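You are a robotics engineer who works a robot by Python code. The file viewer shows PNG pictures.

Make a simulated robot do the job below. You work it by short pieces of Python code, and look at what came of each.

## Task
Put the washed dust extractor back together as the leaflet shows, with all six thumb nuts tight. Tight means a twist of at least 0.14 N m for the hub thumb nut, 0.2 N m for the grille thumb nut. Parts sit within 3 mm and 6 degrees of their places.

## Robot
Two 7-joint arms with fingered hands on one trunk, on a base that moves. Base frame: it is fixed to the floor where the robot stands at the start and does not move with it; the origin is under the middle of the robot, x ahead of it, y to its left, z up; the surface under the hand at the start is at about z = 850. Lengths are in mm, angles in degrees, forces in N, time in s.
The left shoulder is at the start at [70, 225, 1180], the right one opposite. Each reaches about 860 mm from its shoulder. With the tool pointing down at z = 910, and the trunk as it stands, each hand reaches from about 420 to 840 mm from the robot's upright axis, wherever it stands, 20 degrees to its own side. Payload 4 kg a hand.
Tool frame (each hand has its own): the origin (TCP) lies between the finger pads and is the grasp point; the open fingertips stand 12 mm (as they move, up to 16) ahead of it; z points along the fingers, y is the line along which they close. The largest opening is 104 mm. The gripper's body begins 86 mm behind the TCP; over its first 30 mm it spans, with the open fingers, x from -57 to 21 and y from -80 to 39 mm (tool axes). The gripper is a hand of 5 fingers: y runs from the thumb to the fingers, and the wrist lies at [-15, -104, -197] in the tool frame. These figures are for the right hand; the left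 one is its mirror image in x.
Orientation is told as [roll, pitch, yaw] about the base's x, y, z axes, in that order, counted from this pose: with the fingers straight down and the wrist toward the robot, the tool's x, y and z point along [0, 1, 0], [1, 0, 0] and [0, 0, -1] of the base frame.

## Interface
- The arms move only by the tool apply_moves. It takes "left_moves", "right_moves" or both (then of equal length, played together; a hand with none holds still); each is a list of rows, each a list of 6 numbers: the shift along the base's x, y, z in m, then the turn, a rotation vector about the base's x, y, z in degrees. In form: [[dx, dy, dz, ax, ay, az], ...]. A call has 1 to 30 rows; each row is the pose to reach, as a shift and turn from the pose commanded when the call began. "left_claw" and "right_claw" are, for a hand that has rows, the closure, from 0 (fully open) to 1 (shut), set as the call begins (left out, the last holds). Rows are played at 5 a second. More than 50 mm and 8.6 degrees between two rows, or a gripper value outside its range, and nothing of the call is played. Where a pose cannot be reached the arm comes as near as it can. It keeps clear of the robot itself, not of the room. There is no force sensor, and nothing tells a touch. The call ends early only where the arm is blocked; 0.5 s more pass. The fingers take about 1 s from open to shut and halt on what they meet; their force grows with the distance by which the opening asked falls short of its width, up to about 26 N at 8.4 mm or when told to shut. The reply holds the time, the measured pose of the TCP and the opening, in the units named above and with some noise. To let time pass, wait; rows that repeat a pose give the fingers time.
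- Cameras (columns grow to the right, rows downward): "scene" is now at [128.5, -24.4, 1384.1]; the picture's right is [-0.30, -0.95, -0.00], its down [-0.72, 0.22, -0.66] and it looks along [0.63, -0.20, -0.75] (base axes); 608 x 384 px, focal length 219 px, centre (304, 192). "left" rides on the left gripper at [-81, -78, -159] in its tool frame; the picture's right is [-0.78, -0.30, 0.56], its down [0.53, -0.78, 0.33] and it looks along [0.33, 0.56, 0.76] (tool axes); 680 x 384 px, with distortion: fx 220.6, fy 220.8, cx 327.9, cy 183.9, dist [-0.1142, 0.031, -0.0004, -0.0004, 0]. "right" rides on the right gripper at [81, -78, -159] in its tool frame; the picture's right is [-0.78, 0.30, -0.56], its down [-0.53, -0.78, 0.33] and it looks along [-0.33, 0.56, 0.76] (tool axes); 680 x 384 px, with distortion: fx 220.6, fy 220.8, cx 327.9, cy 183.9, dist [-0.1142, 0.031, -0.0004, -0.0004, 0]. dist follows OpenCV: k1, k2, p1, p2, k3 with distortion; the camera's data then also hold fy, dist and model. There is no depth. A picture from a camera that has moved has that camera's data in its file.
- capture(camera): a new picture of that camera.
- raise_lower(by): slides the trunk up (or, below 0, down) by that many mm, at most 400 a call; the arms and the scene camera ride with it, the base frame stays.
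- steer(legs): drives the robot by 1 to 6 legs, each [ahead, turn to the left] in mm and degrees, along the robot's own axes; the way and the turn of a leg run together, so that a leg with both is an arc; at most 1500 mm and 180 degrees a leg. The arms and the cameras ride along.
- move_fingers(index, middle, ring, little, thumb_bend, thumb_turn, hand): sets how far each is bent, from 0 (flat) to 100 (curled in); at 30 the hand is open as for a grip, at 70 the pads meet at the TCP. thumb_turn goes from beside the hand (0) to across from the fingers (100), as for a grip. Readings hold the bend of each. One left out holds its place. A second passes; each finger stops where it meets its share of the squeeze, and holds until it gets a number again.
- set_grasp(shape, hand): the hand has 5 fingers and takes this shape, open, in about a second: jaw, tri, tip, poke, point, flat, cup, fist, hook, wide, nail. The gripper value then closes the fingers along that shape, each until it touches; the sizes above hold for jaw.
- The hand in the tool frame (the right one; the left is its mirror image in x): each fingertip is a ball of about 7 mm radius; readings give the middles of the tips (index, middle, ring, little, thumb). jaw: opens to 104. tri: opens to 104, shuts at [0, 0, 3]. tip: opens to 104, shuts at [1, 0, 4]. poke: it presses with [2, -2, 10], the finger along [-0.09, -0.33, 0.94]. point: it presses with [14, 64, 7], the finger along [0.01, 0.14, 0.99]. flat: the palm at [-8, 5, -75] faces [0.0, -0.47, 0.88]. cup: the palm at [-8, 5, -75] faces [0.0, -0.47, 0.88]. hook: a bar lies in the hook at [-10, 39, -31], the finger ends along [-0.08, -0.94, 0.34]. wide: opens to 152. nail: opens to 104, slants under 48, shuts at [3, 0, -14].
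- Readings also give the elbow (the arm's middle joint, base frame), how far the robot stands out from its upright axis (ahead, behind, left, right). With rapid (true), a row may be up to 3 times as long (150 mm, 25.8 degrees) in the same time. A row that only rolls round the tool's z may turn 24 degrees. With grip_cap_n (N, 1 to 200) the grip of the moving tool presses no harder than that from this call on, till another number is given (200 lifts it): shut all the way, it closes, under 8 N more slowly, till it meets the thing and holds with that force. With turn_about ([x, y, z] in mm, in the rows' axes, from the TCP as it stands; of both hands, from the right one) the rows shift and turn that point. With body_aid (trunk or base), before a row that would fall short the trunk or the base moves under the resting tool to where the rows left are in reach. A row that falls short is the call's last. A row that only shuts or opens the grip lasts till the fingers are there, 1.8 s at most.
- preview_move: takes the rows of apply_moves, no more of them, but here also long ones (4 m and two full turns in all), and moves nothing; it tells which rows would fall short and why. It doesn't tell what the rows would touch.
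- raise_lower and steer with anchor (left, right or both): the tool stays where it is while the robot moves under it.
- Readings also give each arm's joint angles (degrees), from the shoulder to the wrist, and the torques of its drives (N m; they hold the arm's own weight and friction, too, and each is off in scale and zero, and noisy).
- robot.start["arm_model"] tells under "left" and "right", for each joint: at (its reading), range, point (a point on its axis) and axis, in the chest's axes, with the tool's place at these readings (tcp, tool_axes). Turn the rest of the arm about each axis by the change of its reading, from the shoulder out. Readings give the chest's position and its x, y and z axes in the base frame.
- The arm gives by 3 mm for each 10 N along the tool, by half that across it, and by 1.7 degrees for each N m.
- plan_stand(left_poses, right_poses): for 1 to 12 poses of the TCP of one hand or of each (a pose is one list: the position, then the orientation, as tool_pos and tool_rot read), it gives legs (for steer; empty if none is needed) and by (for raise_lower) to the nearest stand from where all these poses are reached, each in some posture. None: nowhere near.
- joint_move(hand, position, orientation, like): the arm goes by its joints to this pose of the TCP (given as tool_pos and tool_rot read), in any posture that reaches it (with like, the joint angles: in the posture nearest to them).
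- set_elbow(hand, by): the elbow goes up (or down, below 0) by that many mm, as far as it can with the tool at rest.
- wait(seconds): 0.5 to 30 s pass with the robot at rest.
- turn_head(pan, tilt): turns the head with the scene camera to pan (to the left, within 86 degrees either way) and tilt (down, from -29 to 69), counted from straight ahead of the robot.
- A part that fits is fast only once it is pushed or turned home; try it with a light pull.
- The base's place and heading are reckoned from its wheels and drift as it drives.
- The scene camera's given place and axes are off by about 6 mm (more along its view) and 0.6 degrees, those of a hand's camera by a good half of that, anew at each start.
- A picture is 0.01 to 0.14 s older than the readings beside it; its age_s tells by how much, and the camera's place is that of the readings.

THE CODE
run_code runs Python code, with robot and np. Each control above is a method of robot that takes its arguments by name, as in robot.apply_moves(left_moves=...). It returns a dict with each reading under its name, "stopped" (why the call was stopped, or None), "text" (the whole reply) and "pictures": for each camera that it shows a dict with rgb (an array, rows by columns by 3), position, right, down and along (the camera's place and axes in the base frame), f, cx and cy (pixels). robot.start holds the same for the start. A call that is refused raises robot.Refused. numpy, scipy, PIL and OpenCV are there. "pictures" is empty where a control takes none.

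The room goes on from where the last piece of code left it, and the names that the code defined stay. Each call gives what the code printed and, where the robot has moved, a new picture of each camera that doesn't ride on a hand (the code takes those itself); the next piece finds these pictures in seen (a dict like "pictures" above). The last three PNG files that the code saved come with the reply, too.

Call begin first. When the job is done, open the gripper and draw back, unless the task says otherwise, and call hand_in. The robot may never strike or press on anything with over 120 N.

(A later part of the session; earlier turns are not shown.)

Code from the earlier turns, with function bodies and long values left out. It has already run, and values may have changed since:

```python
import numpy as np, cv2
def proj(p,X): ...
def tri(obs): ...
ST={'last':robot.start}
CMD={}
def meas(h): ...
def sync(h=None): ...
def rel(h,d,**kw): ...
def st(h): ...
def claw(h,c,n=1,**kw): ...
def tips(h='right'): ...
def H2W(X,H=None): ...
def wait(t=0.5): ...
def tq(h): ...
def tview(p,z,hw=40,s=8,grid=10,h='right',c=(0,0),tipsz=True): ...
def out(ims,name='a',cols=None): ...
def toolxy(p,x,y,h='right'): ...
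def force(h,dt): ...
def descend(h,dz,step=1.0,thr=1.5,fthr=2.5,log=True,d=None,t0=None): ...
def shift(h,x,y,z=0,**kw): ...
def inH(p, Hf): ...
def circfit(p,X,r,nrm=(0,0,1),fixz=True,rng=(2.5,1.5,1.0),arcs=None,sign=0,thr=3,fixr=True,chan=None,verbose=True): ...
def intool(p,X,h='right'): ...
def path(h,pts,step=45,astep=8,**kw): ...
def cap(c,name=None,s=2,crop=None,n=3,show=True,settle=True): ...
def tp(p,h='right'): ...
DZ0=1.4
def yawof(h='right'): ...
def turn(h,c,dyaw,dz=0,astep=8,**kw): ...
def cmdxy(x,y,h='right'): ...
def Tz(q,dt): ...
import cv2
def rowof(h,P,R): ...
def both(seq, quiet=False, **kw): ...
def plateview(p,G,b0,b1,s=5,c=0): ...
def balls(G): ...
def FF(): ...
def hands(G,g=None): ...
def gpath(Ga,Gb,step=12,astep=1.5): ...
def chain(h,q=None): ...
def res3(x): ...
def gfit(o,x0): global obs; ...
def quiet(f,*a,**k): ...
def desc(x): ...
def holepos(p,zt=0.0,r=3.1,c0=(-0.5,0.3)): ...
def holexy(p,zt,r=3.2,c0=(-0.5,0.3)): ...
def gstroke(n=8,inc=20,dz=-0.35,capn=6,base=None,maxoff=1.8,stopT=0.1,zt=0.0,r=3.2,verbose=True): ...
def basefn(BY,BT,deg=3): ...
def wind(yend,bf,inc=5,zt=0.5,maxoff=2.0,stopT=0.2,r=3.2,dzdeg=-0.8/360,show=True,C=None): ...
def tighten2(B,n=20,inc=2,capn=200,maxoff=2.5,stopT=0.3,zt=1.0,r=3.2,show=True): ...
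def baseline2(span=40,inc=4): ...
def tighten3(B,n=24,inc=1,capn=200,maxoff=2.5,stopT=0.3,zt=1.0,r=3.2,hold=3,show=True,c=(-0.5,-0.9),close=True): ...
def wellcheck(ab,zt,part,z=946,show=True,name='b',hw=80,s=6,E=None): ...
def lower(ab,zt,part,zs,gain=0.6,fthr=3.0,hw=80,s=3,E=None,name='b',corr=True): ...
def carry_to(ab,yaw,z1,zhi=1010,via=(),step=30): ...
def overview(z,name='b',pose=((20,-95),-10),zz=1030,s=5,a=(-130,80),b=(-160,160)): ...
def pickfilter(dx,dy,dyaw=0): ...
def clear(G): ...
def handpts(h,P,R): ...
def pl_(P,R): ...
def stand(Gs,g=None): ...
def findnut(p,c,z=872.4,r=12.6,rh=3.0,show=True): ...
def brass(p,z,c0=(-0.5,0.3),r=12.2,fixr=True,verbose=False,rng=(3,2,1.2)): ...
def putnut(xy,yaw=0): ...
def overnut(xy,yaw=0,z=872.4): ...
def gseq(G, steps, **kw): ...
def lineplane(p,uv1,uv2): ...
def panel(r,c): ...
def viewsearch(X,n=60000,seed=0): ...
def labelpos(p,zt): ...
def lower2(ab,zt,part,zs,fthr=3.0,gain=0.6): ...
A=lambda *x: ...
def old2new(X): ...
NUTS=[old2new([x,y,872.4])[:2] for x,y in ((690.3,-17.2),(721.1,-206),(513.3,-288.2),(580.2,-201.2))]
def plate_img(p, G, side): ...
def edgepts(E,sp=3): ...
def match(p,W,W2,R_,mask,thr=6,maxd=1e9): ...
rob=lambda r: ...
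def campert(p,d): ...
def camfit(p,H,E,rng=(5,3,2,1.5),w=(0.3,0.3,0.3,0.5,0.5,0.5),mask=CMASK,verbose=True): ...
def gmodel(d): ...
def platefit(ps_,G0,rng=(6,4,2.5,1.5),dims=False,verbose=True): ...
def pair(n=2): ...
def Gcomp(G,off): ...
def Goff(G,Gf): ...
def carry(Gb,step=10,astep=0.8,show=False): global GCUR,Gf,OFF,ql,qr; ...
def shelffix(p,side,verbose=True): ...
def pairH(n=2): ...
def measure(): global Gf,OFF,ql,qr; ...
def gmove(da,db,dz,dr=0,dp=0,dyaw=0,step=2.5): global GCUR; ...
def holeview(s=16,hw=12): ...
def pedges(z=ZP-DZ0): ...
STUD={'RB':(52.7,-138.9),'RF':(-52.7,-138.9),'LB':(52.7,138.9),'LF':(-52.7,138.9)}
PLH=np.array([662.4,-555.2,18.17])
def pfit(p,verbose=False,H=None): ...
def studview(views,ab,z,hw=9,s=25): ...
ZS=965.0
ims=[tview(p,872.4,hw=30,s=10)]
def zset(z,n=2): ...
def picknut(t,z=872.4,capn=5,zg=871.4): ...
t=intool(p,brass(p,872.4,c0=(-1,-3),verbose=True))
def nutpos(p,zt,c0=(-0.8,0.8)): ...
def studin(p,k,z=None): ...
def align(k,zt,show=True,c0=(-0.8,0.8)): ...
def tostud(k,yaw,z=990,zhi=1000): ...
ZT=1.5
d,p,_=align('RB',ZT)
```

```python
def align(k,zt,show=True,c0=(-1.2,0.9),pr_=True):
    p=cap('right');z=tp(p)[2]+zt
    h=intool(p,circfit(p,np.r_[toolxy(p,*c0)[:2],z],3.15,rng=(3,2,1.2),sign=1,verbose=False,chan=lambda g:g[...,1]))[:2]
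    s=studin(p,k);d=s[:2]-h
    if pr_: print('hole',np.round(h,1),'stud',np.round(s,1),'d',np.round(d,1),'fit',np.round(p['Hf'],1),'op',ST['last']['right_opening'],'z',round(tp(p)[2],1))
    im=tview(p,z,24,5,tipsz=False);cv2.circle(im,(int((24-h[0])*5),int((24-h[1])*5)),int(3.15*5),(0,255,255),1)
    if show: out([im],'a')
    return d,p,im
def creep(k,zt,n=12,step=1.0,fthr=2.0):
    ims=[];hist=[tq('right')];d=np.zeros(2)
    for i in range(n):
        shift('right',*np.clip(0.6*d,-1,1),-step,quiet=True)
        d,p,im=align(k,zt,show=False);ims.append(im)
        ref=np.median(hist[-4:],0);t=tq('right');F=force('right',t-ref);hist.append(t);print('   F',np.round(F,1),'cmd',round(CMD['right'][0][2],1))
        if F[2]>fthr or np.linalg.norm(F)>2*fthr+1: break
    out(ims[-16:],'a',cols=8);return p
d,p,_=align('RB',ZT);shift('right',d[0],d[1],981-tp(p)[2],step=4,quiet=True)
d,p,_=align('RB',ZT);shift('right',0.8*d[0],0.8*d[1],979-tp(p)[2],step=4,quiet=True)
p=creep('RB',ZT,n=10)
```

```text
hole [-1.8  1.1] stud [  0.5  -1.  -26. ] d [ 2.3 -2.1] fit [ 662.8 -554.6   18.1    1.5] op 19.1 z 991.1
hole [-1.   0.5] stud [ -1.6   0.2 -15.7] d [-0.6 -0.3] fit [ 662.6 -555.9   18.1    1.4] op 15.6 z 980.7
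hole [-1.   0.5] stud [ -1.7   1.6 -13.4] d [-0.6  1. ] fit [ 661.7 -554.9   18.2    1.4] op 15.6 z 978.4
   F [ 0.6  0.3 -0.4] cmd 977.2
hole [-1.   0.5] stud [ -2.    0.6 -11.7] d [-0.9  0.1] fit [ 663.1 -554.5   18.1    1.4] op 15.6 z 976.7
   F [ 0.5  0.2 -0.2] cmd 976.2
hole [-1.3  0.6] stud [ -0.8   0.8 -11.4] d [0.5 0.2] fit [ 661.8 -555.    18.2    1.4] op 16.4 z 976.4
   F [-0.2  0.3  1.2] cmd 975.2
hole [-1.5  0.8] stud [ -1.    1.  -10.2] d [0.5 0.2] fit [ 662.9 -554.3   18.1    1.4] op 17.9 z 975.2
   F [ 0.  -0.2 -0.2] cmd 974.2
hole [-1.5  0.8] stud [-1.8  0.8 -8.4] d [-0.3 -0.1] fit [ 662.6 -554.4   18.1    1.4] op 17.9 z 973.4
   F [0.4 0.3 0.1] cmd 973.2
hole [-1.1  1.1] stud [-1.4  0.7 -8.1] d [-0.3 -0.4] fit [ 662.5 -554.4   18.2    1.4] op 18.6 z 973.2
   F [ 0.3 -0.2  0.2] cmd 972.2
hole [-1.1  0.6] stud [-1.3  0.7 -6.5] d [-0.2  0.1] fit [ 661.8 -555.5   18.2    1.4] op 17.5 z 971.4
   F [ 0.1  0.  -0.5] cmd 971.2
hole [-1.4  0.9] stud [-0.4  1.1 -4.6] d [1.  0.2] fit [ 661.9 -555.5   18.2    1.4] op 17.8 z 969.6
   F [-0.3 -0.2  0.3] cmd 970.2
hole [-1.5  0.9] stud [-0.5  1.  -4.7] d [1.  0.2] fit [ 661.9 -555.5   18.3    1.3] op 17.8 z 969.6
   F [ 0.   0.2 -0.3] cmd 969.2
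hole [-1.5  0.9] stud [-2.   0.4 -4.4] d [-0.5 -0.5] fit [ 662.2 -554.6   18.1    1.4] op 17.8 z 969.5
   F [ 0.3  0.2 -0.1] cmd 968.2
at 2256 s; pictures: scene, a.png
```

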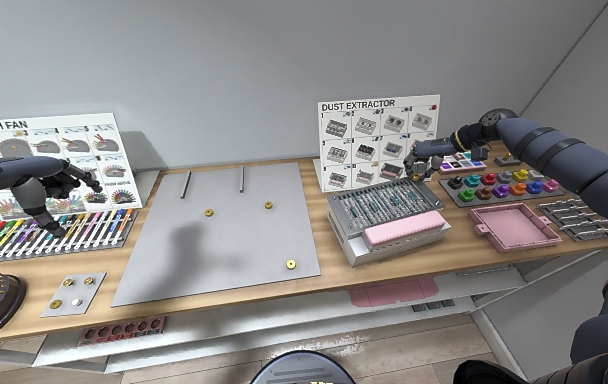

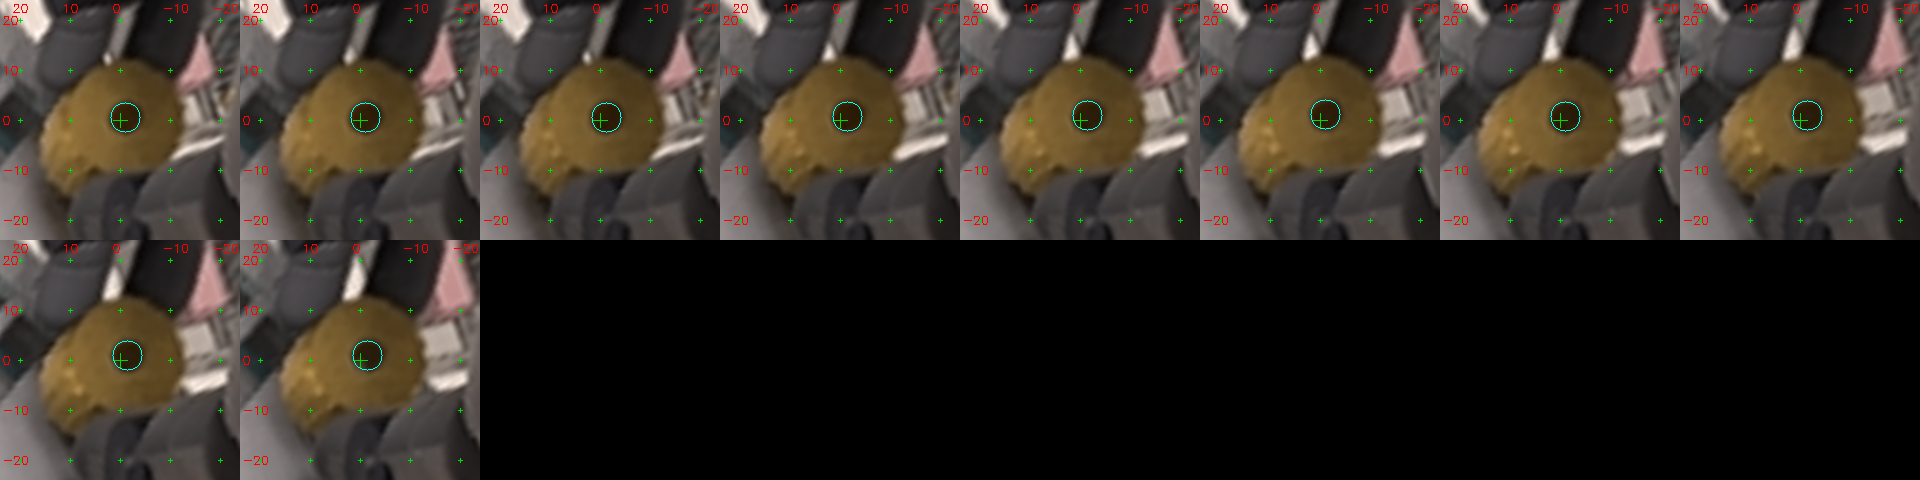

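```python
p=creep('RB',ZT,n=6,step=0.8,fthr=1.8)
```

```text
hole [-1.3  0.5] stud [-1.4  0.5 -2.3] d [-0.1 -0. ] fit [ 663.1 -554.9   18.1    1.4] op 16.6 z 967.3
   F [ 0.4 -0.6 -1.1] cmd 967.4
hole [-1.3  0.6] stud [-1.4  0.6 -2.2] d [-0.1 -0. ] fit [ 663.1 -554.9   18.2    1.4] op 15.6 z 967.2
   F [-0.2 -0.2  1.2] cmd 966.6
hole [-1.9  0.8] stud [-1.7  0.6 -1.3] d [ 0.2 -0.2] fit [ 662.1 -554.7   18.2    1.4] op 17.4 z 966.2
   F [ 1.9 -0.1  1.9] cmd 965.8
at 2260 s; pictures: scene, a.png
```

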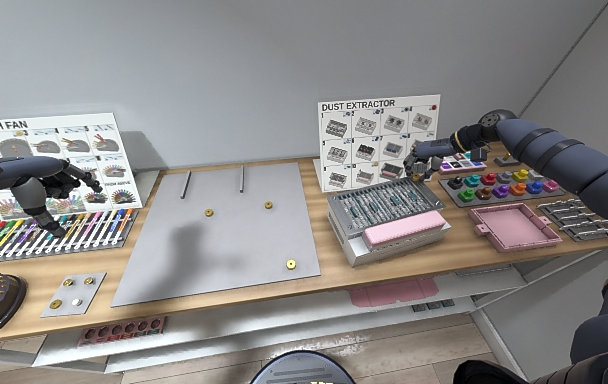

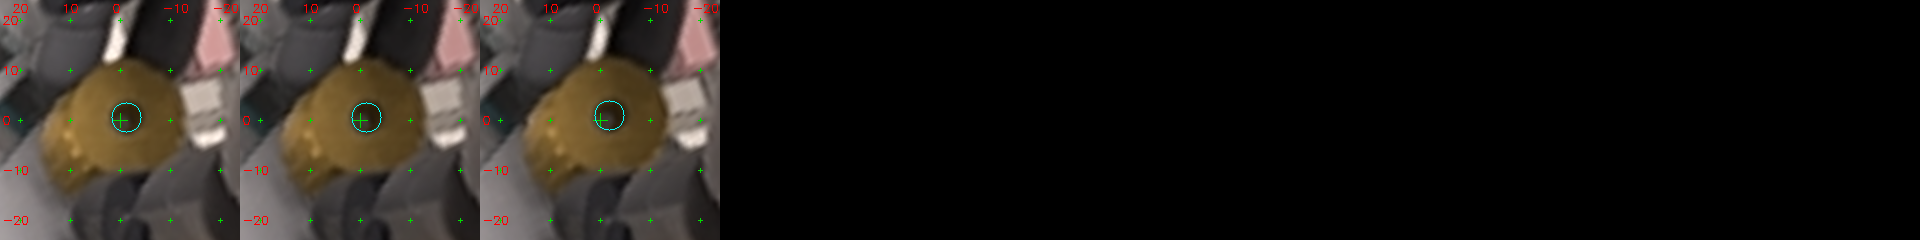

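```python
bch=lambda g:g[...,0]-g[...,2]*0.8
def hole(p,z,c0=(-1.1,0.5)):
    X=np.r_[toolxy(p,*c0)[:2],z]
    return circfit(p,X,3.15,rng=(3,2,1.2),sign=1,verbose=False,chan=bch)[:3]
def stroke3(yend,zt,capn=6,inc=20,pitch=0.8,base=None,maxoff=1.8,stopT=0.12,close=True,c=(-0.8,-0.3)):
    if close: claw('right',1.0,3,grip_cap_n=capn)
    C=cmdxy(*c);rec={};ims=[];why=None;Ts=[]
    p=cap('right',settle=False,n=1);x0=intool(p,hole(p,tp(p)[2]+zt))[:2];s='(%.1f,%.1f)'%tuple(x0)
    while yawof()-inc>=yend-0.5:
        rr=turn('right',C,-inc,-pitch*inc/360);y=int(round(yawof()));t=tq('right');rec[y]=t
        p=cap('right',settle=False,n=1);xl=intool(p,hole(p,tp(p)[2]+zt,x0))[:2]
        T=None
        if base is not None and y in base: T=float(Tz(ST['last']['right_joint angles'],t-base[y])[-1]);Ts.append(T)
        s+=' |%d o%.0f (%.1f,%.1f) %s'%(y,ST['last']['right_opening'],xl[0],xl[1],'' if T is None else '%.2f'%T)
        ims.append(tview(p,tp(p)[2]+zt,hw=24,s=5,tipsz=False))
        if rr['stopped']: why='stopped';break
        if np.linalg.norm(meas('right')[0]-CMD['right'][0])>5: why='short';break
        if np.hypot(*(xl-x0))>maxoff: why='drift';break
        if len(Ts)>1 and min(Ts[-2:])>stopT: why='torque';break
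    print(s,why);return rec,ims,why
def back3(k,ztop,to,op=0.66,nv=3,c=(-0.8,-0.3)):
    claw('right',op,3);C=cmdxy(*c);o=[];ims=[];dy=to-yawof()
    for i in range(nv):
        if i: turn('right',C,dy/(nv-1))
        p=cap('right');Hf=pfit(p);x=hole(p,ztop+Hf[3]-DZ0,intool(p,H2W((*STUD[k],ztop),Hf))[:2])
        o.append((inH(p,Hf-[0,0,0,DZ0]),*proj(p,x)[0]));ims.append(tview(p,ztop,24,5,tipsz=False))
    X,e=tri(o);print('nut top',np.round(X,2),e);return X,ims
def centre3(k,ztop,zt,c=(-1.1,0.4),tol=0.5,n=3):
    for i in range(n):
        p=cap('right');e=studin(p,k,ztop)-[c[0],c[1],zt]
        if np.hypot(*e[:2])<tol and abs(e[2])<0.7: break
        shift('right',*(e*0.85),quiet=True,step=10)
    print('centre err',np.round(e,1));return p
y0=yawof()
rec0,ims,why=stroke3(-100,2.0,close=False)
X,ims2=back3('RB',968.3,60)
out(ims+ims2,'a',cols=8)
```

```text
(-1.6,0.5) |40 o17 (-1.5,0.4)  |20 o17 (-1.3,0.3)  |0 o17 (-0.5,0.3)  |-20 o17 (-1.0,0.6)  |-40 o18 (-1.3,-0.1)  |-60 o17 (-0.8,-0.2)  |-80 o16 (-1.0,0.3)  |-100 o18 (-0.2,-0.3)  None
nut top [  51.4 -137.2  968.4] [0.5, 0.3, 0.3]
at 2276 s; pictures: scene, a.png
```

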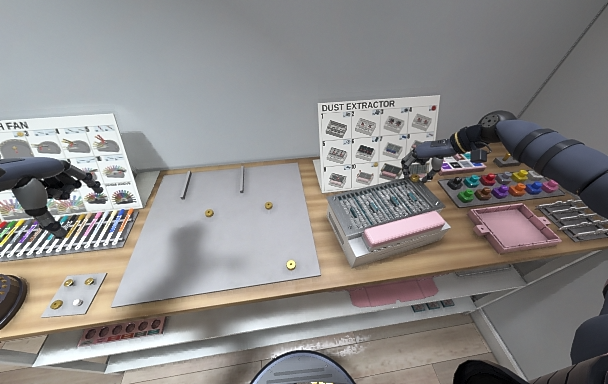

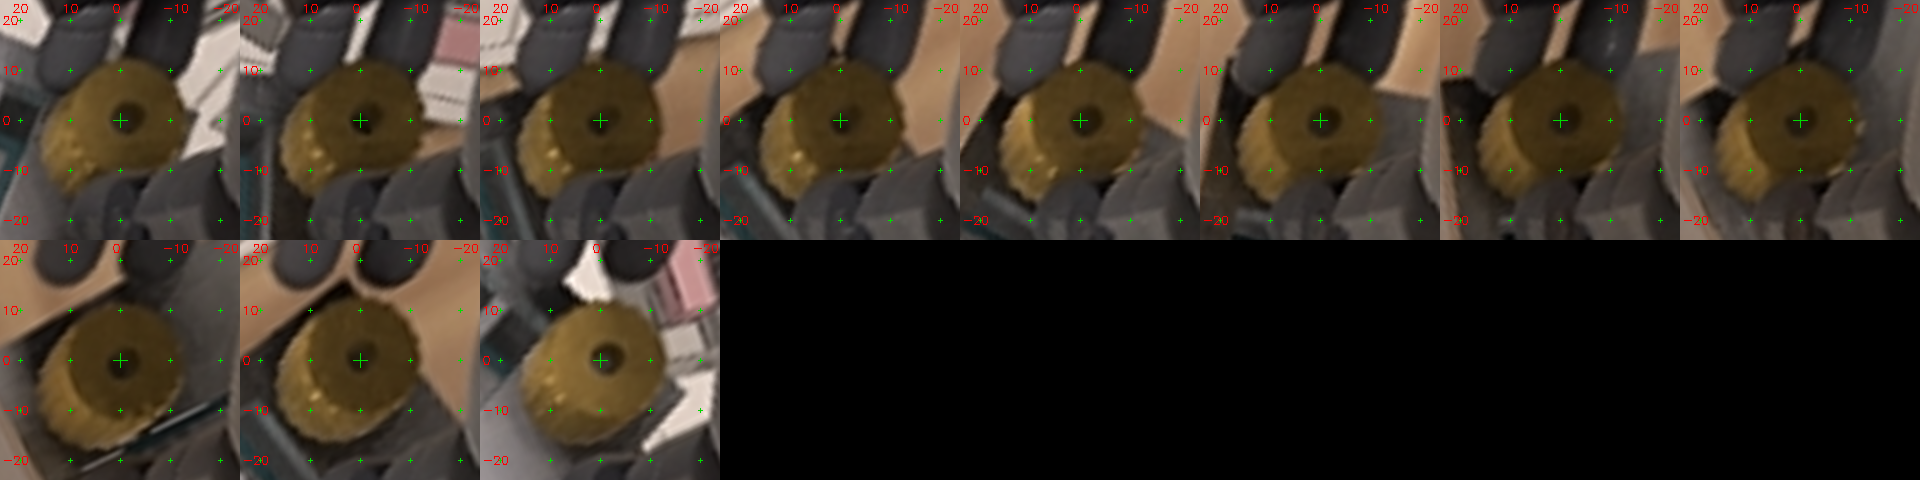

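```python
ZTOP=X[2];BASE=rec0
def cycles(k,n,y0,y1,zt=1.0,capn=6,op=0.66):
    global ZTOP,BASE
    allims=[];why=None
    for i in range(n):
        centre3(k,ZTOP,zt)
        rec,ims,why=stroke3(y1,zt,capn=capn,base=BASE)
        if BASE is None: BASE=rec
        X,ims2=back3(k,ZTOP-0.3,y0,op=op);ZTOP=X[2];allims+=ims[-5:]+ims2
        if why: break
    out(allims[-24:],'a',cols=8);return why
why=cycles('RB',3,60,-100)
```

```text
centre err [-0.4 -0.3 -0.1]
(-1.6,0.7) |40 o16 (-2.2,0.9) -0.01 |20 o16 (-1.5,0.9) -0.02 |0 o16 (-1.0,0.5) 0.07 |-20 o18 (-1.7,0.4) -0.05 |-40 o17 (-1.2,0.6) 0.14 |-60 o16 (-1.4,0.5) 0.00 |-80 o17 (-1.2,-0.2) -0.02 |-100 o16 (-1.2,-0.3) 0.06 None
nut top [  50.8 -136.8  968.9] [0.6, 0.7, 0.1]
centre err [0.  0.3 0.2]
(-0.5,0.7) |40 o15 (-0.2,0.6) -0.03 |20 o15 (0.9,0.2) 0.03 |0 o15 (1.0,-0.5) 0.10 drift
nut top [  51.2 -136.7  967.9] [0.0, 0.1, 0.1]
at 2307 s; pictures: scene, a.png
```

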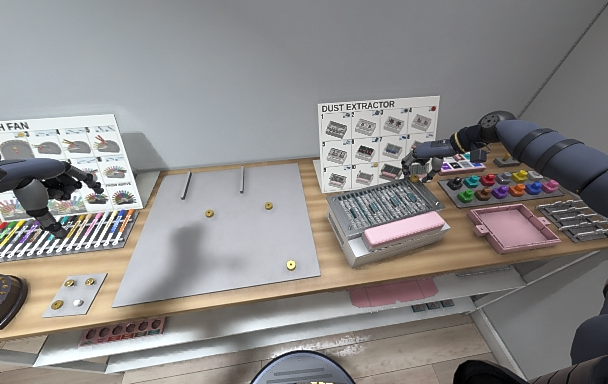

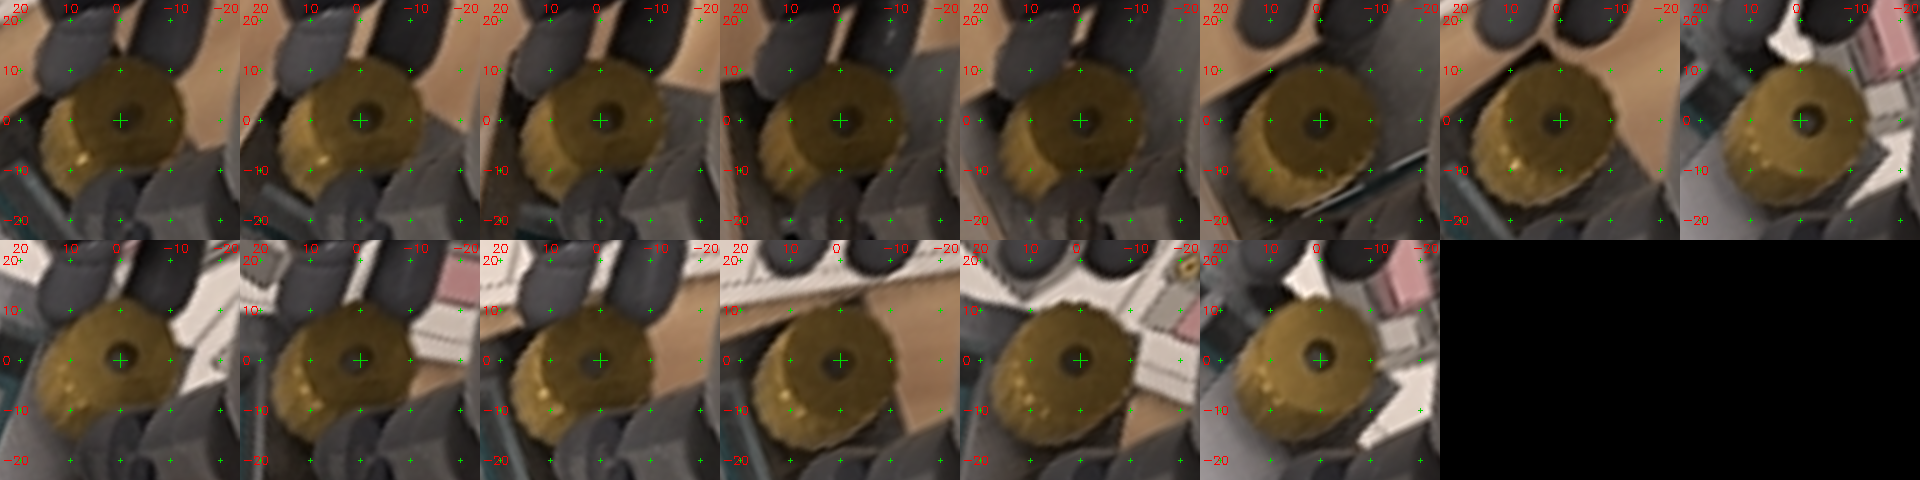

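```python
def cycles(k,n,y0,y1,zt=1.0,capn=6,op=0.66,maxoff=2.8):
    global ZTOP,BASE
    allims=[];why=None
    for i in range(n):
        centre3(k,ZTOP,zt)
        rec,ims,why=stroke3(y1,zt,capn=capn,base=BASE,maxoff=maxoff)
        if BASE is None: BASE=rec
        X,ims2=back3(k,ZTOP-0.3,y0,op=op);ZTOP=0.5*X[2]+0.5*(ZTOP-0.35);allims+=ims[-5:]+ims2
        if why: break
    out(allims[-24:],'a',cols=8);return why
ZTOP=967.9
why=cycles('RB',3,60,-100)
```

```text
centre err [-0.7 -0.5 -0.4]
(-1.0,0.1) |40 o16 (-0.7,0.5) -0.01 |20 o16 (-0.2,0.2) -0.02 |0 o16 (0.2,0.1) 0.10 |-20 o16 (0.4,-0.1) 0.02 |-40 o16 (-0.1,-1.1) 0.12 |-60 o16 (-0.2,-1.5) 0.02 |-80 o16 (-0.3,-0.9) 0.02 |-100 o16 (-0.2,-1.3) 0.03 None
nut top [  51.9 -137.2  965.7] [0.8, 1.0, 0.3]
centre err [ 0.6 -0.1  0.9]
(-0.4,-0.0) |40 o17 (-0.2,-0.1) -0.10 |20 o17 (0.0,0.0) -0.00 |0 o17 (0.8,0.1) 0.10 |-20 o17 (1.2,0.1) 0.02 |-40 o17 (0.3,-1.3) 0.06 |-60 o16 (-0.2,-1.9) 0.07 |-80 o16 (-0.4,-1.4) -0.02 |-100 o16 (-0.4,-0.9) 0.05 None
nut top [  51.4 -137.   966.5] [0.1, 0.1, 0.1]
centre err [-0.2 -0.4 -0.5]
(-1.1,-0.3) |40 o19 (-1.1,-0.3) -0.08 |20 o19 (0.1,-0.1) -0.05 |0 o19 (0.7,-1.5) 0.10 |-20 o19 (-0.1,-1.3) -0.07 |-40 o19 (-0.1,-1.1) 0.14 |-60 o19 (0.7,-1.5) 0.05 |-80 o19 (-0.2,-1.1) -0.11 |-100 o18 (0.5,-1.8) 0.04 None
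nut top [  51.3 -136.9  966.7] [0.4, 0.4, 0.1]
at 2370 s; pictures: scene, a.png
```

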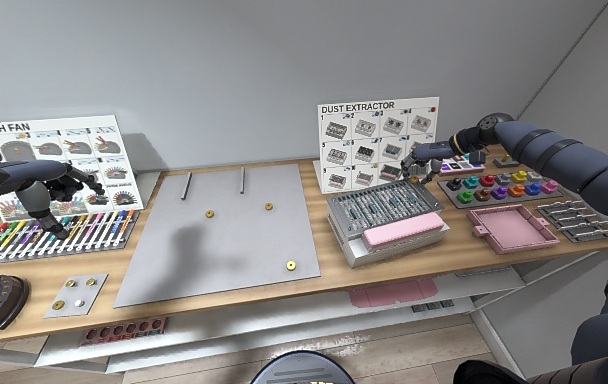

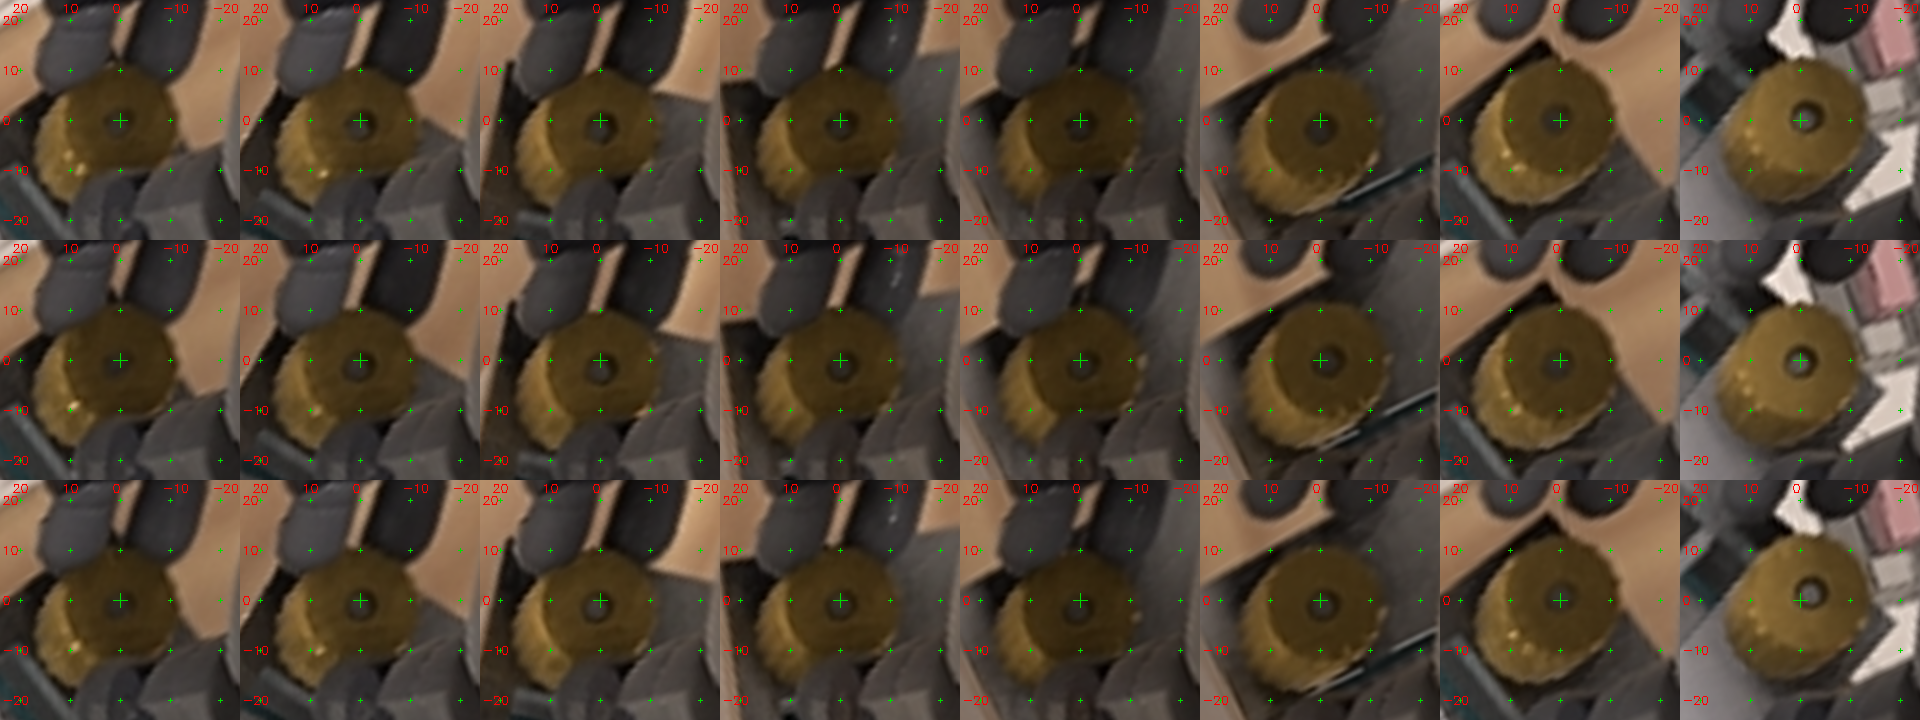

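```python
RECS=[]
def cycles(k,n,y0,y1,zt=1.0,capn=6,op=0.66,maxoff=2.6):
    global ZTOP,BASE
    allims=[];why=None
    for i in range(n):
        centre3(k,ZTOP,zt)
        rec,ims,why=stroke3(y1,zt,capn=capn,base=BASE,maxoff=maxoff)
        if not why:
            RECS.append(rec);BASE={y:np.median([r[y] for r in RECS if y in r],0) for y in rec}
        X,ims2=back3(k,ZTOP-0.3,y0,op=op);ZTOP=max(965.4,0.4*X[2]+0.6*(ZTOP-0.35));allims+=(ims[:1]*5+ims)[-5:]+ims2
        if why: break
    out(allims[-24:],'a',cols=8);return why
RECS.append(rec0)
why=cycles('RB',3,60,-100)
```

```text
centre err [0.1 0.1 0.4]
(-0.9,0.8) |40 o16 (-1.0,0.5) -0.09 |20 o16 (-0.5,-0.1) -0.09 |0 o18 (-0.1,-0.4) 0.12 |-20 o16 (-0.0,-0.4) 0.05 |-40 o17 (-0.9,-0.6) 0.04 |-60 o18 (-0.6,-0.8) -0.01 |-80 o16 (-0.9,-0.8) -0.11 |-100 o18 (-1.0,-0.9) 0.06 None
nut top [  51.7 -137.1  965.7] [0.3, 0.5, 0.3]
centre err [-0.2  0.8 -0.4]
(-1.6,0.5) |40 o18 (-1.4,0.3) 0.03 |20 o18 (-1.3,-0.1) 0.01 |0 o18 (-0.9,0.1) -0.04 |-20 o19 (-0.8,0.1) -0.00 |-40 o19 (-1.0,0.2) 0.14 |-60 o19 (-0.9,0.2) 0.01 |-80 o19 (-0.9,-0.1) 0.01 |-100 o17 (-1.8,-0.0) -0.10 None
nut top [  50.7 -137.5  965.7] [1.2, 0.6, 0.7]
centre err [-0.3 -0.1  0.5]
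(-1.6,0.8) |40 o14 (-1.2,0.8) -0.02 |20 o13 (0.3,-0.4) 0.09 |0 o13 (0.2,-0.9) 0.13 short
nut top [  51.1 -136.8  966.2] [0.0, 0.1, 0.1]
at 2424 s; pictures: scene, a.png
```

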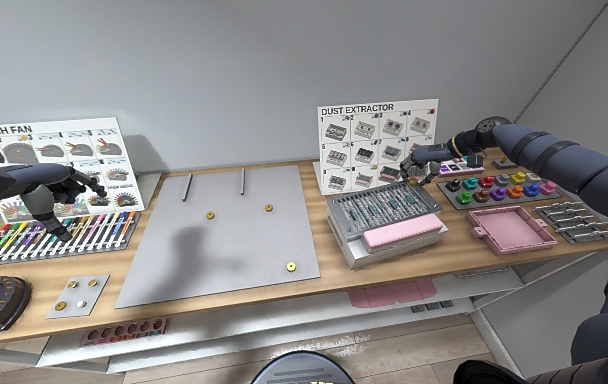

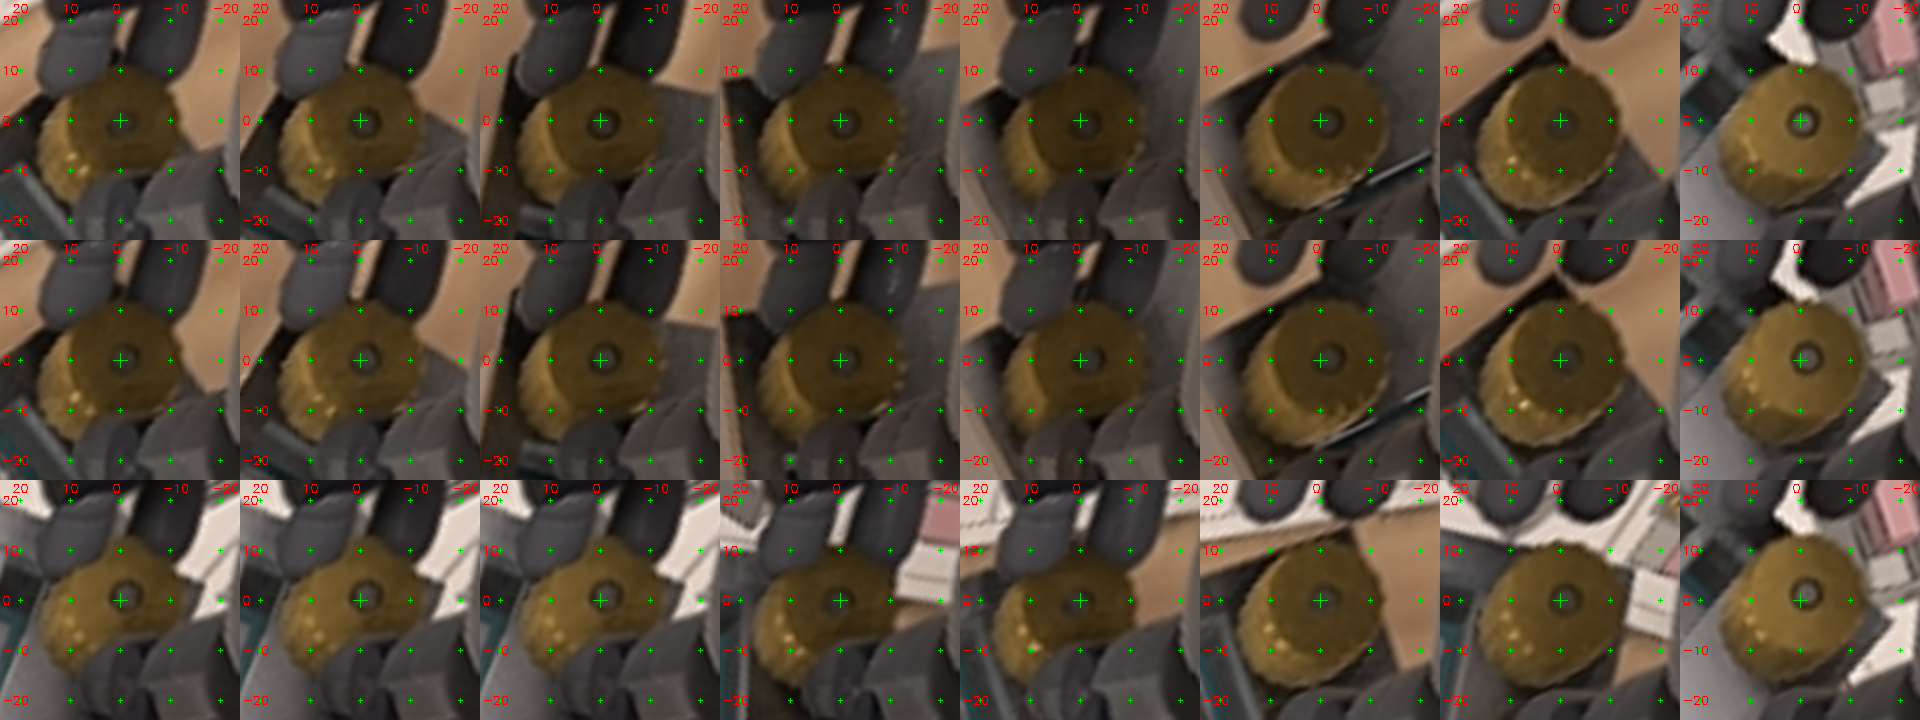

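```python
st('right');sync('right')
ZTOP=965.7
turn('right',cmdxy(-0.8,-0.3),30-yawof())
p=centre3('RB',ZTOP,1.3);st('right');tips()
Bf=baseline2(32,4)
p=centre3('RB',ZTOP,1.3);st('right')
out(tview(p,ZTOP,30,10),'a')
```

```text
right t 2424.0 pos [ 752.6 -671.3  965.4] rot [ 0.  -0.2 59.9] err [ 1.  -3.3  4.2] aerr [ 0.2 -0.1 -0.1] open 36.6 q [ 85.  62. -96.  69. 124. -58. -61.]
centre err [ 0.3 -0.3  0.4]
right t 2425.7 pos [ 753.4 -669.3  964.1] rot [ 0.1  0.  29.9] err [ 0.4  1.8 -1.3] aerr [-0.   0.2 -0.1] open 36.6 q [  91.   68. -105.   85.  100.  -40.  -13.]
tri open 36.6 bend [57.0, 57.0, 95.0, 96.0, 55.0, 100.0] tips [[8.6, 24.3, 3.7], [-9.5, 25.2, 2.9], [-24.8, -7.0, -55.8], [-36.1, -7.4, -61.7], [0.1, -24.3, 2.7]]
centre err [ 0.2  0.1 -0.7]
right t 2434.4 pos [ 753.  -669.6  965.1] rot [-0.1 -0.2 30.2] err [-0.   1.5 -0.3] aerr [-0.1 -0.1  0.2] open 36.6 q [  92.   68. -106.   85.  100.  -40.  -14.]
at 2434 s; pictures: scene, a.png
```

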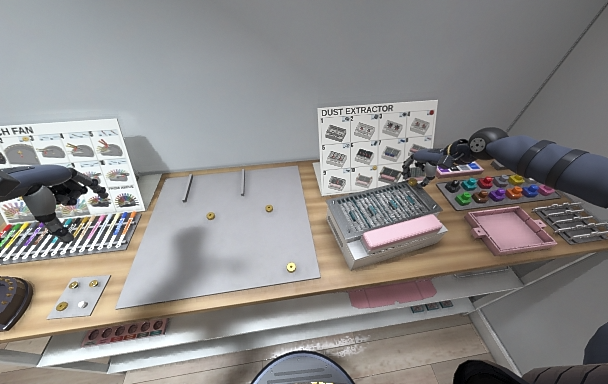

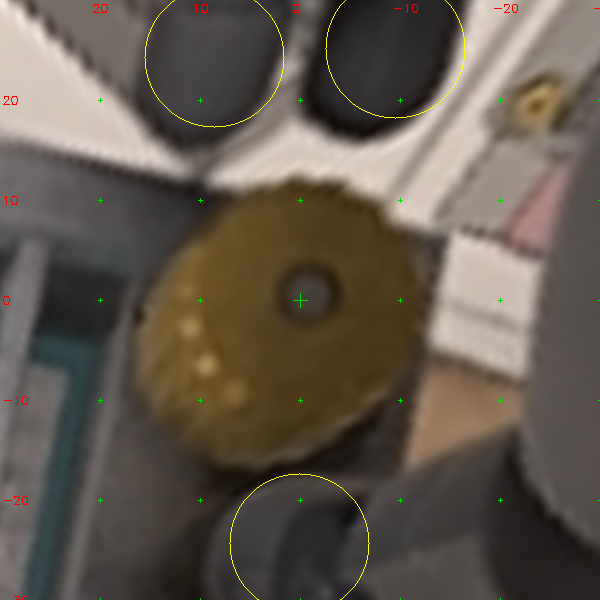

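```python
def tighten4(B,n=12,inc=2,capn=200,maxoff=2.5,stopT=0.32,zt=1.3,hold=2,c=(-1.5,-0.5),close=True,op=0.66):
    if close: claw('right',1.0,8,grip_cap_n=capn)
    C=cmdxy(*c); ims=[];Ts=[];why=None;x0=None
    for i in range(n+1):
        if i: rr=turn('right',C,-inc,0)
        ts=[np.array(tq('right'))]
        for k in range(hold-1):
            quiet(wait,0.5); ts.append(np.array(tq('right')))
        t=np.mean(ts,0); y=yawof('right')
        W=Tz(ST['last']['right_joint angles'],t-B(y)); Ts.append(float(W[-1]))
        p=cap('right',settle=False,n=1); xl=intool(p,hole(p,tp(p)[2]+zt,(-1.1,0.5) if x0 is None else xl))[:2]
        if x0 is None: x0=xl
        tp_=ST['last']['right_fingertips']
        print('%5.1f (%5.1f) op%.1f (%.1f,%.1f) T %.2f j7'%(y,ST['last']['right_tool_rot'][2],ST['last']['right_opening'],xl[0],xl[1],Ts[-1]),[round(float((u-B(y))[6]),2) for u in ts],'F',np.round(W[:3],1),'x',[tp_[k][0] for k in (0,1,4)],'z',round(tp(p)[2],1))
        ims.append(tview(p,tp(p)[2]+zt,hw=24,s=5,tipsz=False))
        if np.hypot(*(xl-x0))>maxoff: why='drift';break
        if len(Ts)>2 and np.mean(Ts[-3:])>stopT: why='torque';break
    if op: claw('right',op,3)
    print(why);out(ims[-16:],'w',cols=8)
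    return why,Ts
shift('right',0.6,0,-0.6,quiet=True)
why,Ts=tighten4(Bf,n=12,inc=2)
```

```text
30.0 ( 30.2) op14.9 (-1.3,0.7) T 0.07 j7 [0.01, 0.0] F [-1.1  1.3 -0.3] x [8.4, -9.6, -0.4] z 963.9
 28.0 ( 28.4) op12.9 (-2.2,0.8) T 0.04 j7 [-0.01, -0.03] F [-1.9  1.8 -1.8] x [8.8, -11.1, -0.9] z 963.9
 26.0 ( 26.1) op12.5 (-2.5,0.8) T 0.10 j7 [0.04, 0.07] F [-2.6  1.2 -1.8] x [8.8, -11.1, -1.7] z 963.9
 24.0 ( 24.4) op12.8 (-2.6,0.9) T 0.14 j7 [0.05, 0.03] F [-3.3  2.1 -0.8] x [8.2, -11.1, -2.7] z 963.8
 22.0 ( 22.3) op12.8 (-2.6,0.8) T 0.12 j7 [0.02, 0.02] F [-3.7  2.3 -0.7] x [8.2, -11.1, -1.3] z 963.8
 20.0 ( 20.3) op12.8 (-2.8,0.6) T 0.14 j7 [0.07, 0.03] F [-3.9  2.  -0.1] x [8.2, -11.1, -2.3] z 964.0
 18.0 ( 18.3) op12.8 (-2.8,0.5) T 0.10 j7 [-0.0, 0.06] F [-3.   2.  -0.4] x [8.2, -11.1, -2.3] z 963.6
 16.0 ( 16.5) op12.6 (-2.8,0.6) T 0.18 j7 [0.09, 0.05] F [-3.6  2.1  0.9] x [8.2, -11.1, -2.3] z 963.1
 14.0 ( 14.3) op13.2 (-3.2,0.5) T 0.16 j7 [0.09, 0.05] F [-3.4  1.8  0.9] x [8.2, -11.1, -2.3] z 963.7
 12.0 ( 12.5) op13.3 (-2.8,0.5) T 0.13 j7 [0.08, 0.08] F [-3.7  1.7 -0.4] x [8.2, -11.1, -2.3] z 963.3
 10.0 ( 10.4) op13.7 (-2.8,0.4) T 0.18 j7 [0.13, 0.08] F [-3.8  1.7 -0.3] x [8.2, -11.1, -1.1] z 963.6
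  8.0 (  8.6) op13.7 (-2.8,0.4) T 0.18 j7 [0.13, 0.11] F [-3.9  1.7  0.1] x [8.2, -11.1, -1.7] z 963.4
  6.0 (  6.6) op13.7 (-2.8,0.5) T 0.18 j7 [0.14, 0.11] F [-3.4  1.8 -0.7] x [8.2, -11.1, -1.7] z 963.2
None
at 2453 s; pictures: scene, w.png
```

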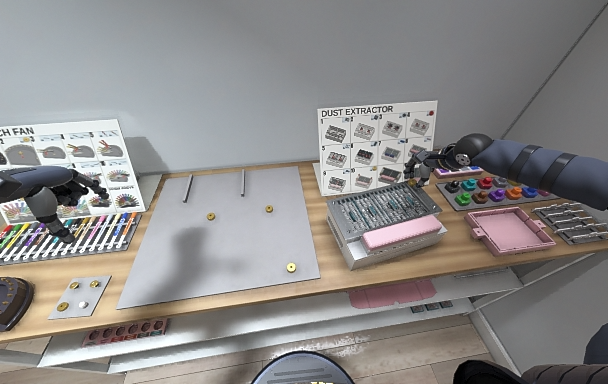

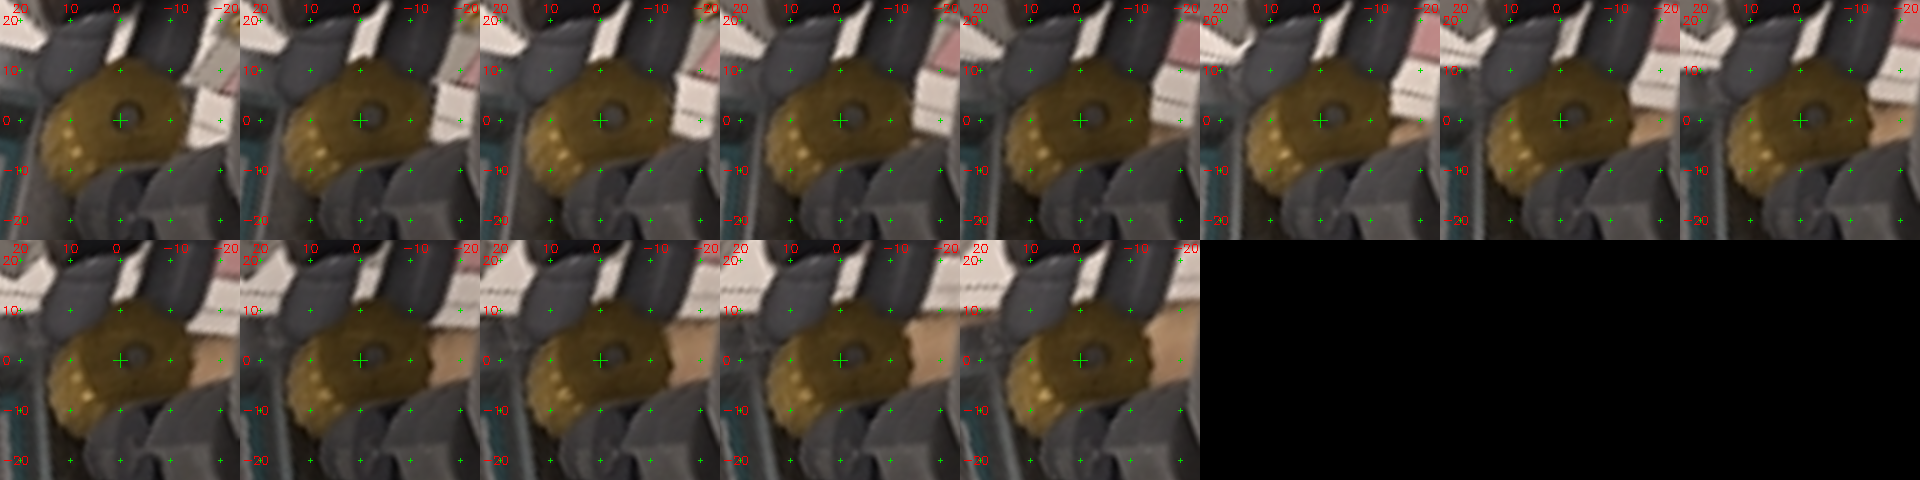

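```python
def regrip(k,y=30,dx=0.6):
    rel('right',[0,0,1.0],quiet=True)
    turn('right',cmdxy(-0.8,-0.3),y+6-yawof());turn('right',cmdxy(-0.8,-0.3),-6)
    p=centre3(k,ZTOP,1.3);shift('right',dx,0,0,quiet=True)
regrip('RB')
why,Ts=tighten4(Bf,n=16,inc=2,stopT=0.33)
```

```text
centre err [-0.1 -0.4 -0.4]
 30.0 ( 30.1) op16.3 (-1.7,0.1) T 0.08 j7 [0.08, 0.02] F [ 0.1  0.8 -2. ] x [8.6, -9.6, 0.2] z 964.7
 28.0 ( 28.3) op13.8 (-2.5,-0.6) T 0.05 j7 [0.04, -0.07] F [-2.5  1.9 -2.1] x [6.8, -10.1, -0.7] z 965.2
 26.0 ( 26.4) op13.4 (-2.8,-0.6) T 0.12 j7 [0.04, -0.03] F [-3.   2.7 -1.6] x [6.8, -10.1, -0.8] z 965.3
 24.0 ( 24.6) op13.3 (-2.9,-0.5) T 0.11 j7 [-0.01, -0.04] F [-2.5  3.5 -1.9] x [7.4, -10.1, -2.1] z 965.5
 22.0 ( 22.3) op13.4 (-3.0,-0.7) T 0.16 j7 [0.02, -0.02] F [-2.8  4.  -2.2] x [7.4, -10.1, -2.1] z 965.2
 20.0 ( 20.7) op13.2 (-3.0,-0.8) T 0.17 j7 [0.04, 0.01] F [-3.2  3.8 -2.3] x [8.8, -10.1, -2.1] z 965.6
 18.0 ( 18.6) op13.0 (-3.0,-0.6) T 0.16 j7 [0.04, 0.03] F [-3.   3.6 -2.5] x [8.8, -10.1, -2.4] z 965.4
 16.0 ( 16.5) op13.0 (-2.8,-0.6) T 0.20 j7 [0.08, 0.03] F [-3.2  3.6 -1. ] x [8.8, -10.1, -1.1] z 965.2
 14.0 ( 14.7) op13.0 (-2.9,-0.7) T 0.21 j7 [0.12, 0.07] F [-2.8  3.1 -1.9] x [8.8, -10.1, -1.1] z 965.5
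 12.0 ( 12.6) op13.0 (-2.9,-0.8) T 0.20 j7 [0.12, 0.07] F [-4.4  3.3 -1.5] x [8.8, -10.1, -1.1] z 965.2
 10.0 ( 10.6) op13.0 (-2.9,-0.5) T 0.21 j7 [0.11, 0.07] F [-3.7  3.2 -0.4] x [8.8, -10.1, -1.1] z 965.9
  8.0 (  8.6) op13.0 (-3.0,-0.4) T 0.20 j7 [0.09, 0.07] F [-2.5  3.2 -0.9] x [8.8, -10.1, -1.4] z 965.1
  6.0 (  6.2) op12.8 (-2.0,-0.1) T 0.17 j7 [0.07, 0.11] F [-3.   2.7 -1.1] x [9.7, -10.1, -1.5] z 964.1
  4.0 (  4.6) op12.8 (-2.3,-0.3) T 0.21 j7 [0.17, 0.14] F [-3.3  1.9 -0.9] x [9.7, -10.1, -1.5] z 965.0
  2.0 (  2.5) op12.8 (-2.3,-0.2) T 0.21 j7 [0.19, 0.15] F [-3.   1.6 -1.2] x [9.7, -10.1, -1.5] z 964.2
 -0.0 (  0.7) op12.8 (-2.5,-0.7) T 0.22 j7 [0.18, 0.14] F [-2.6  2.6 -1.6] x [9.7, -10.1, -1.0] z 964.3
 -2.0 ( -1.4) op12.8 (-2.5,-0.5) T 0.19 j7 [0.18, 0.19] F [-3.9  1.6 -1.3] x [8.4, -10.1, -1.3] z 964.7
None
at 2479 s; pictures: scene, w.png
```

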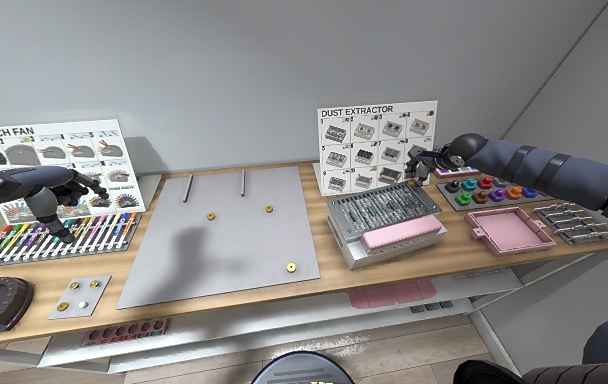

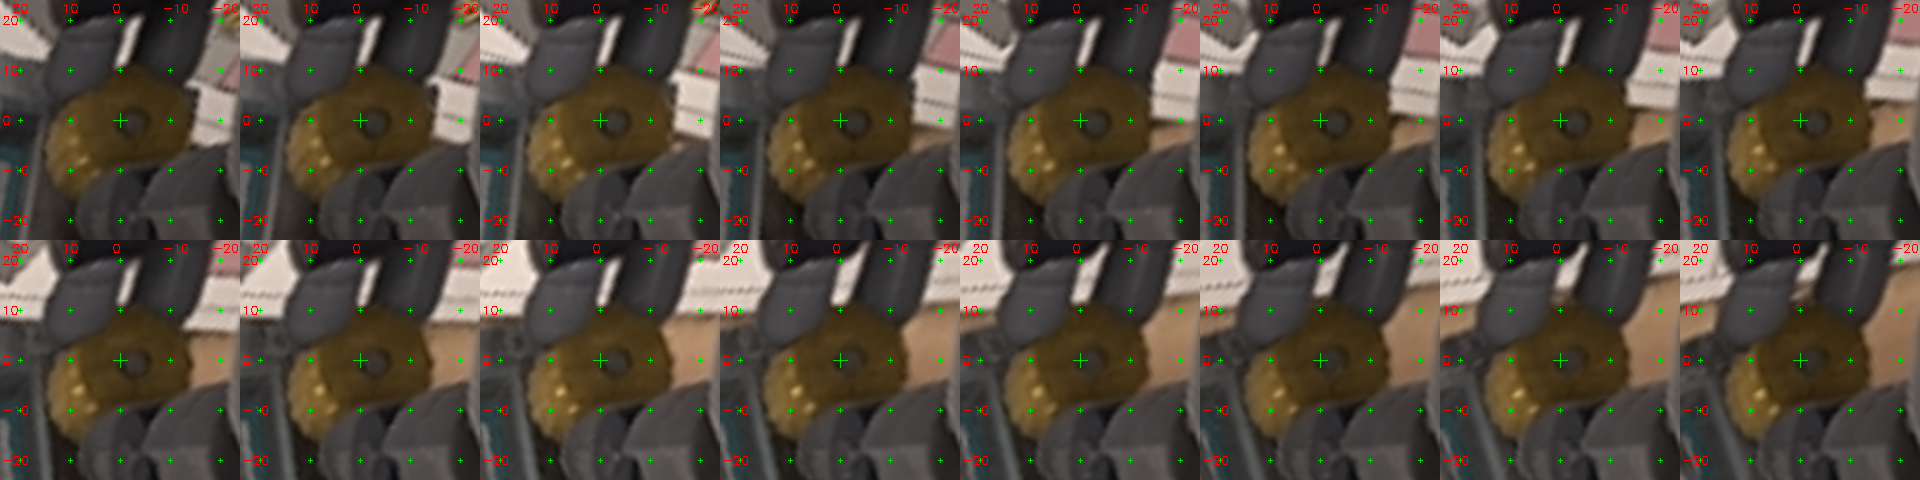

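```python
def dry(n=16,inc=2,c=(-1.5,-0.5),hold=2):
    C=cmdxy(*c);Y=[];T=[];L=[]
    for i in range(n+1):
        if i: turn('right',C,-inc,0)
        ts=[tq('right')]
        for k in range(hold-1): quiet(wait,0.5);ts.append(tq('right'))
        Y.append(yawof());T.append(np.mean(ts,0));L.append(ST['last']['right_tool_rot'][2]-Y[-1])
    print('lag',np.round(L,1));return np.array(Y),np.array(T)
regrip('RB');Y,T=dry()
print([round(float(Tz(ST['last']['right_joint angles'],t-Bf(y))[-1]),2) for y,t in zip(Y,T)]);print(np.round(T[:,6],2));print(np.round(T[:,5],2));print(np.round(T[:,4],2))
Bf=basefn(Y,T,deg=2)
regrip('RB',dx=0.2)
why,Ts=tighten4(Bf,n=16,inc=2,stopT=0.33)
```

```text
centre err [-0.4  0.4  0.1]
lag [0.2 0.2 0.1 0.2 0.2 0.2 0.1 0.2 0.2 0.2 0.2 0.2 0.2 0.2 0.1 0.2 0.2]
[0.04, 0.03, -0.0, 0.01, 0.01, 0.02, 0.0, 0.01, 0.02, 0.01, 0.01, 0.01, 0.0, -0.02, 0.01, -0.06, 0.01]
[-0.  -0.  -0.1 -0.  -0.  -0.  -0.  -0.  -0.  -0.1 -0.  -0.  -0.  -0.1 -0.  -0.1 -0. ]
[0.8 0.8 0.8 0.8 0.8 0.8 0.7 0.7 0.7 0.6 0.7 0.6 0.6 0.6 0.5 0.5 0.5]
[ 0.1  0.1  0.1  0.  -0.  -0.1 -0.1 -0.1 -0.2 -0.2 -0.3 -0.3 -0.3 -0.3 -0.3 -0.3 -0.4]
centre err [-0.4 -0.1 -0.5]
 30.0 ( 30.0) op16.1 (-2.1,0.9) T -0.02 j7 [-0.05, -0.06] F [-0.   1.5 -1.3] x [8.6, -9.2, 1.0] z 964.2
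 28.0 ( 27.9) op16.0 (-2.6,0.8) T -0.01 j7 [-0.02, -0.06] F [-0.   1.1 -0.7] x [9.6, -9.2, 1.0] z 964.1
 26.0 ( 26.1) op14.5 (-3.7,0.8) T 0.04 j7 [-0.04, -0.08] F [-1.8  2.4 -0.2] x [8.7, -11.3, 0.7] z 963.3
 24.0 ( 24.3) op13.3 (-3.7,1.0) T 0.03 j7 [-0.09, -0.11] F [-1.5  4.  -2. ] x [9.1, -9.1, -0.2] z 964.1
 22.0 ( 22.4) op13.1 (-3.9,0.7) T 0.04 j7 [-0.1, -0.1] F [-1.6  4.  -2.4] x [9.1, -9.1, -0.2] z 963.8
 20.0 ( 20.2) op13.1 (-4.2,0.9) T 0.07 j7 [-0.07, -0.1] F [-1.7  4.1 -1.4] x [9.1, -9.1, -1.1] z 964.2
 18.0 ( 18.4) op13.4 (-4.6,0.8) T 0.10 j7 [-0.02, -0.08] F [-3.3  4.3 -1.5] x [9.9, -9.1, -0.2] z 964.1
 16.0 ( 16.2) op13.3 (-4.8,0.5) T 0.13 j7 [-0.01, -0.04] F [-3.3  4.7 -2.5] x [9.6, -9.1, -0.2] z 963.9
drift
at 2520 s; pictures: scene, w.png
```

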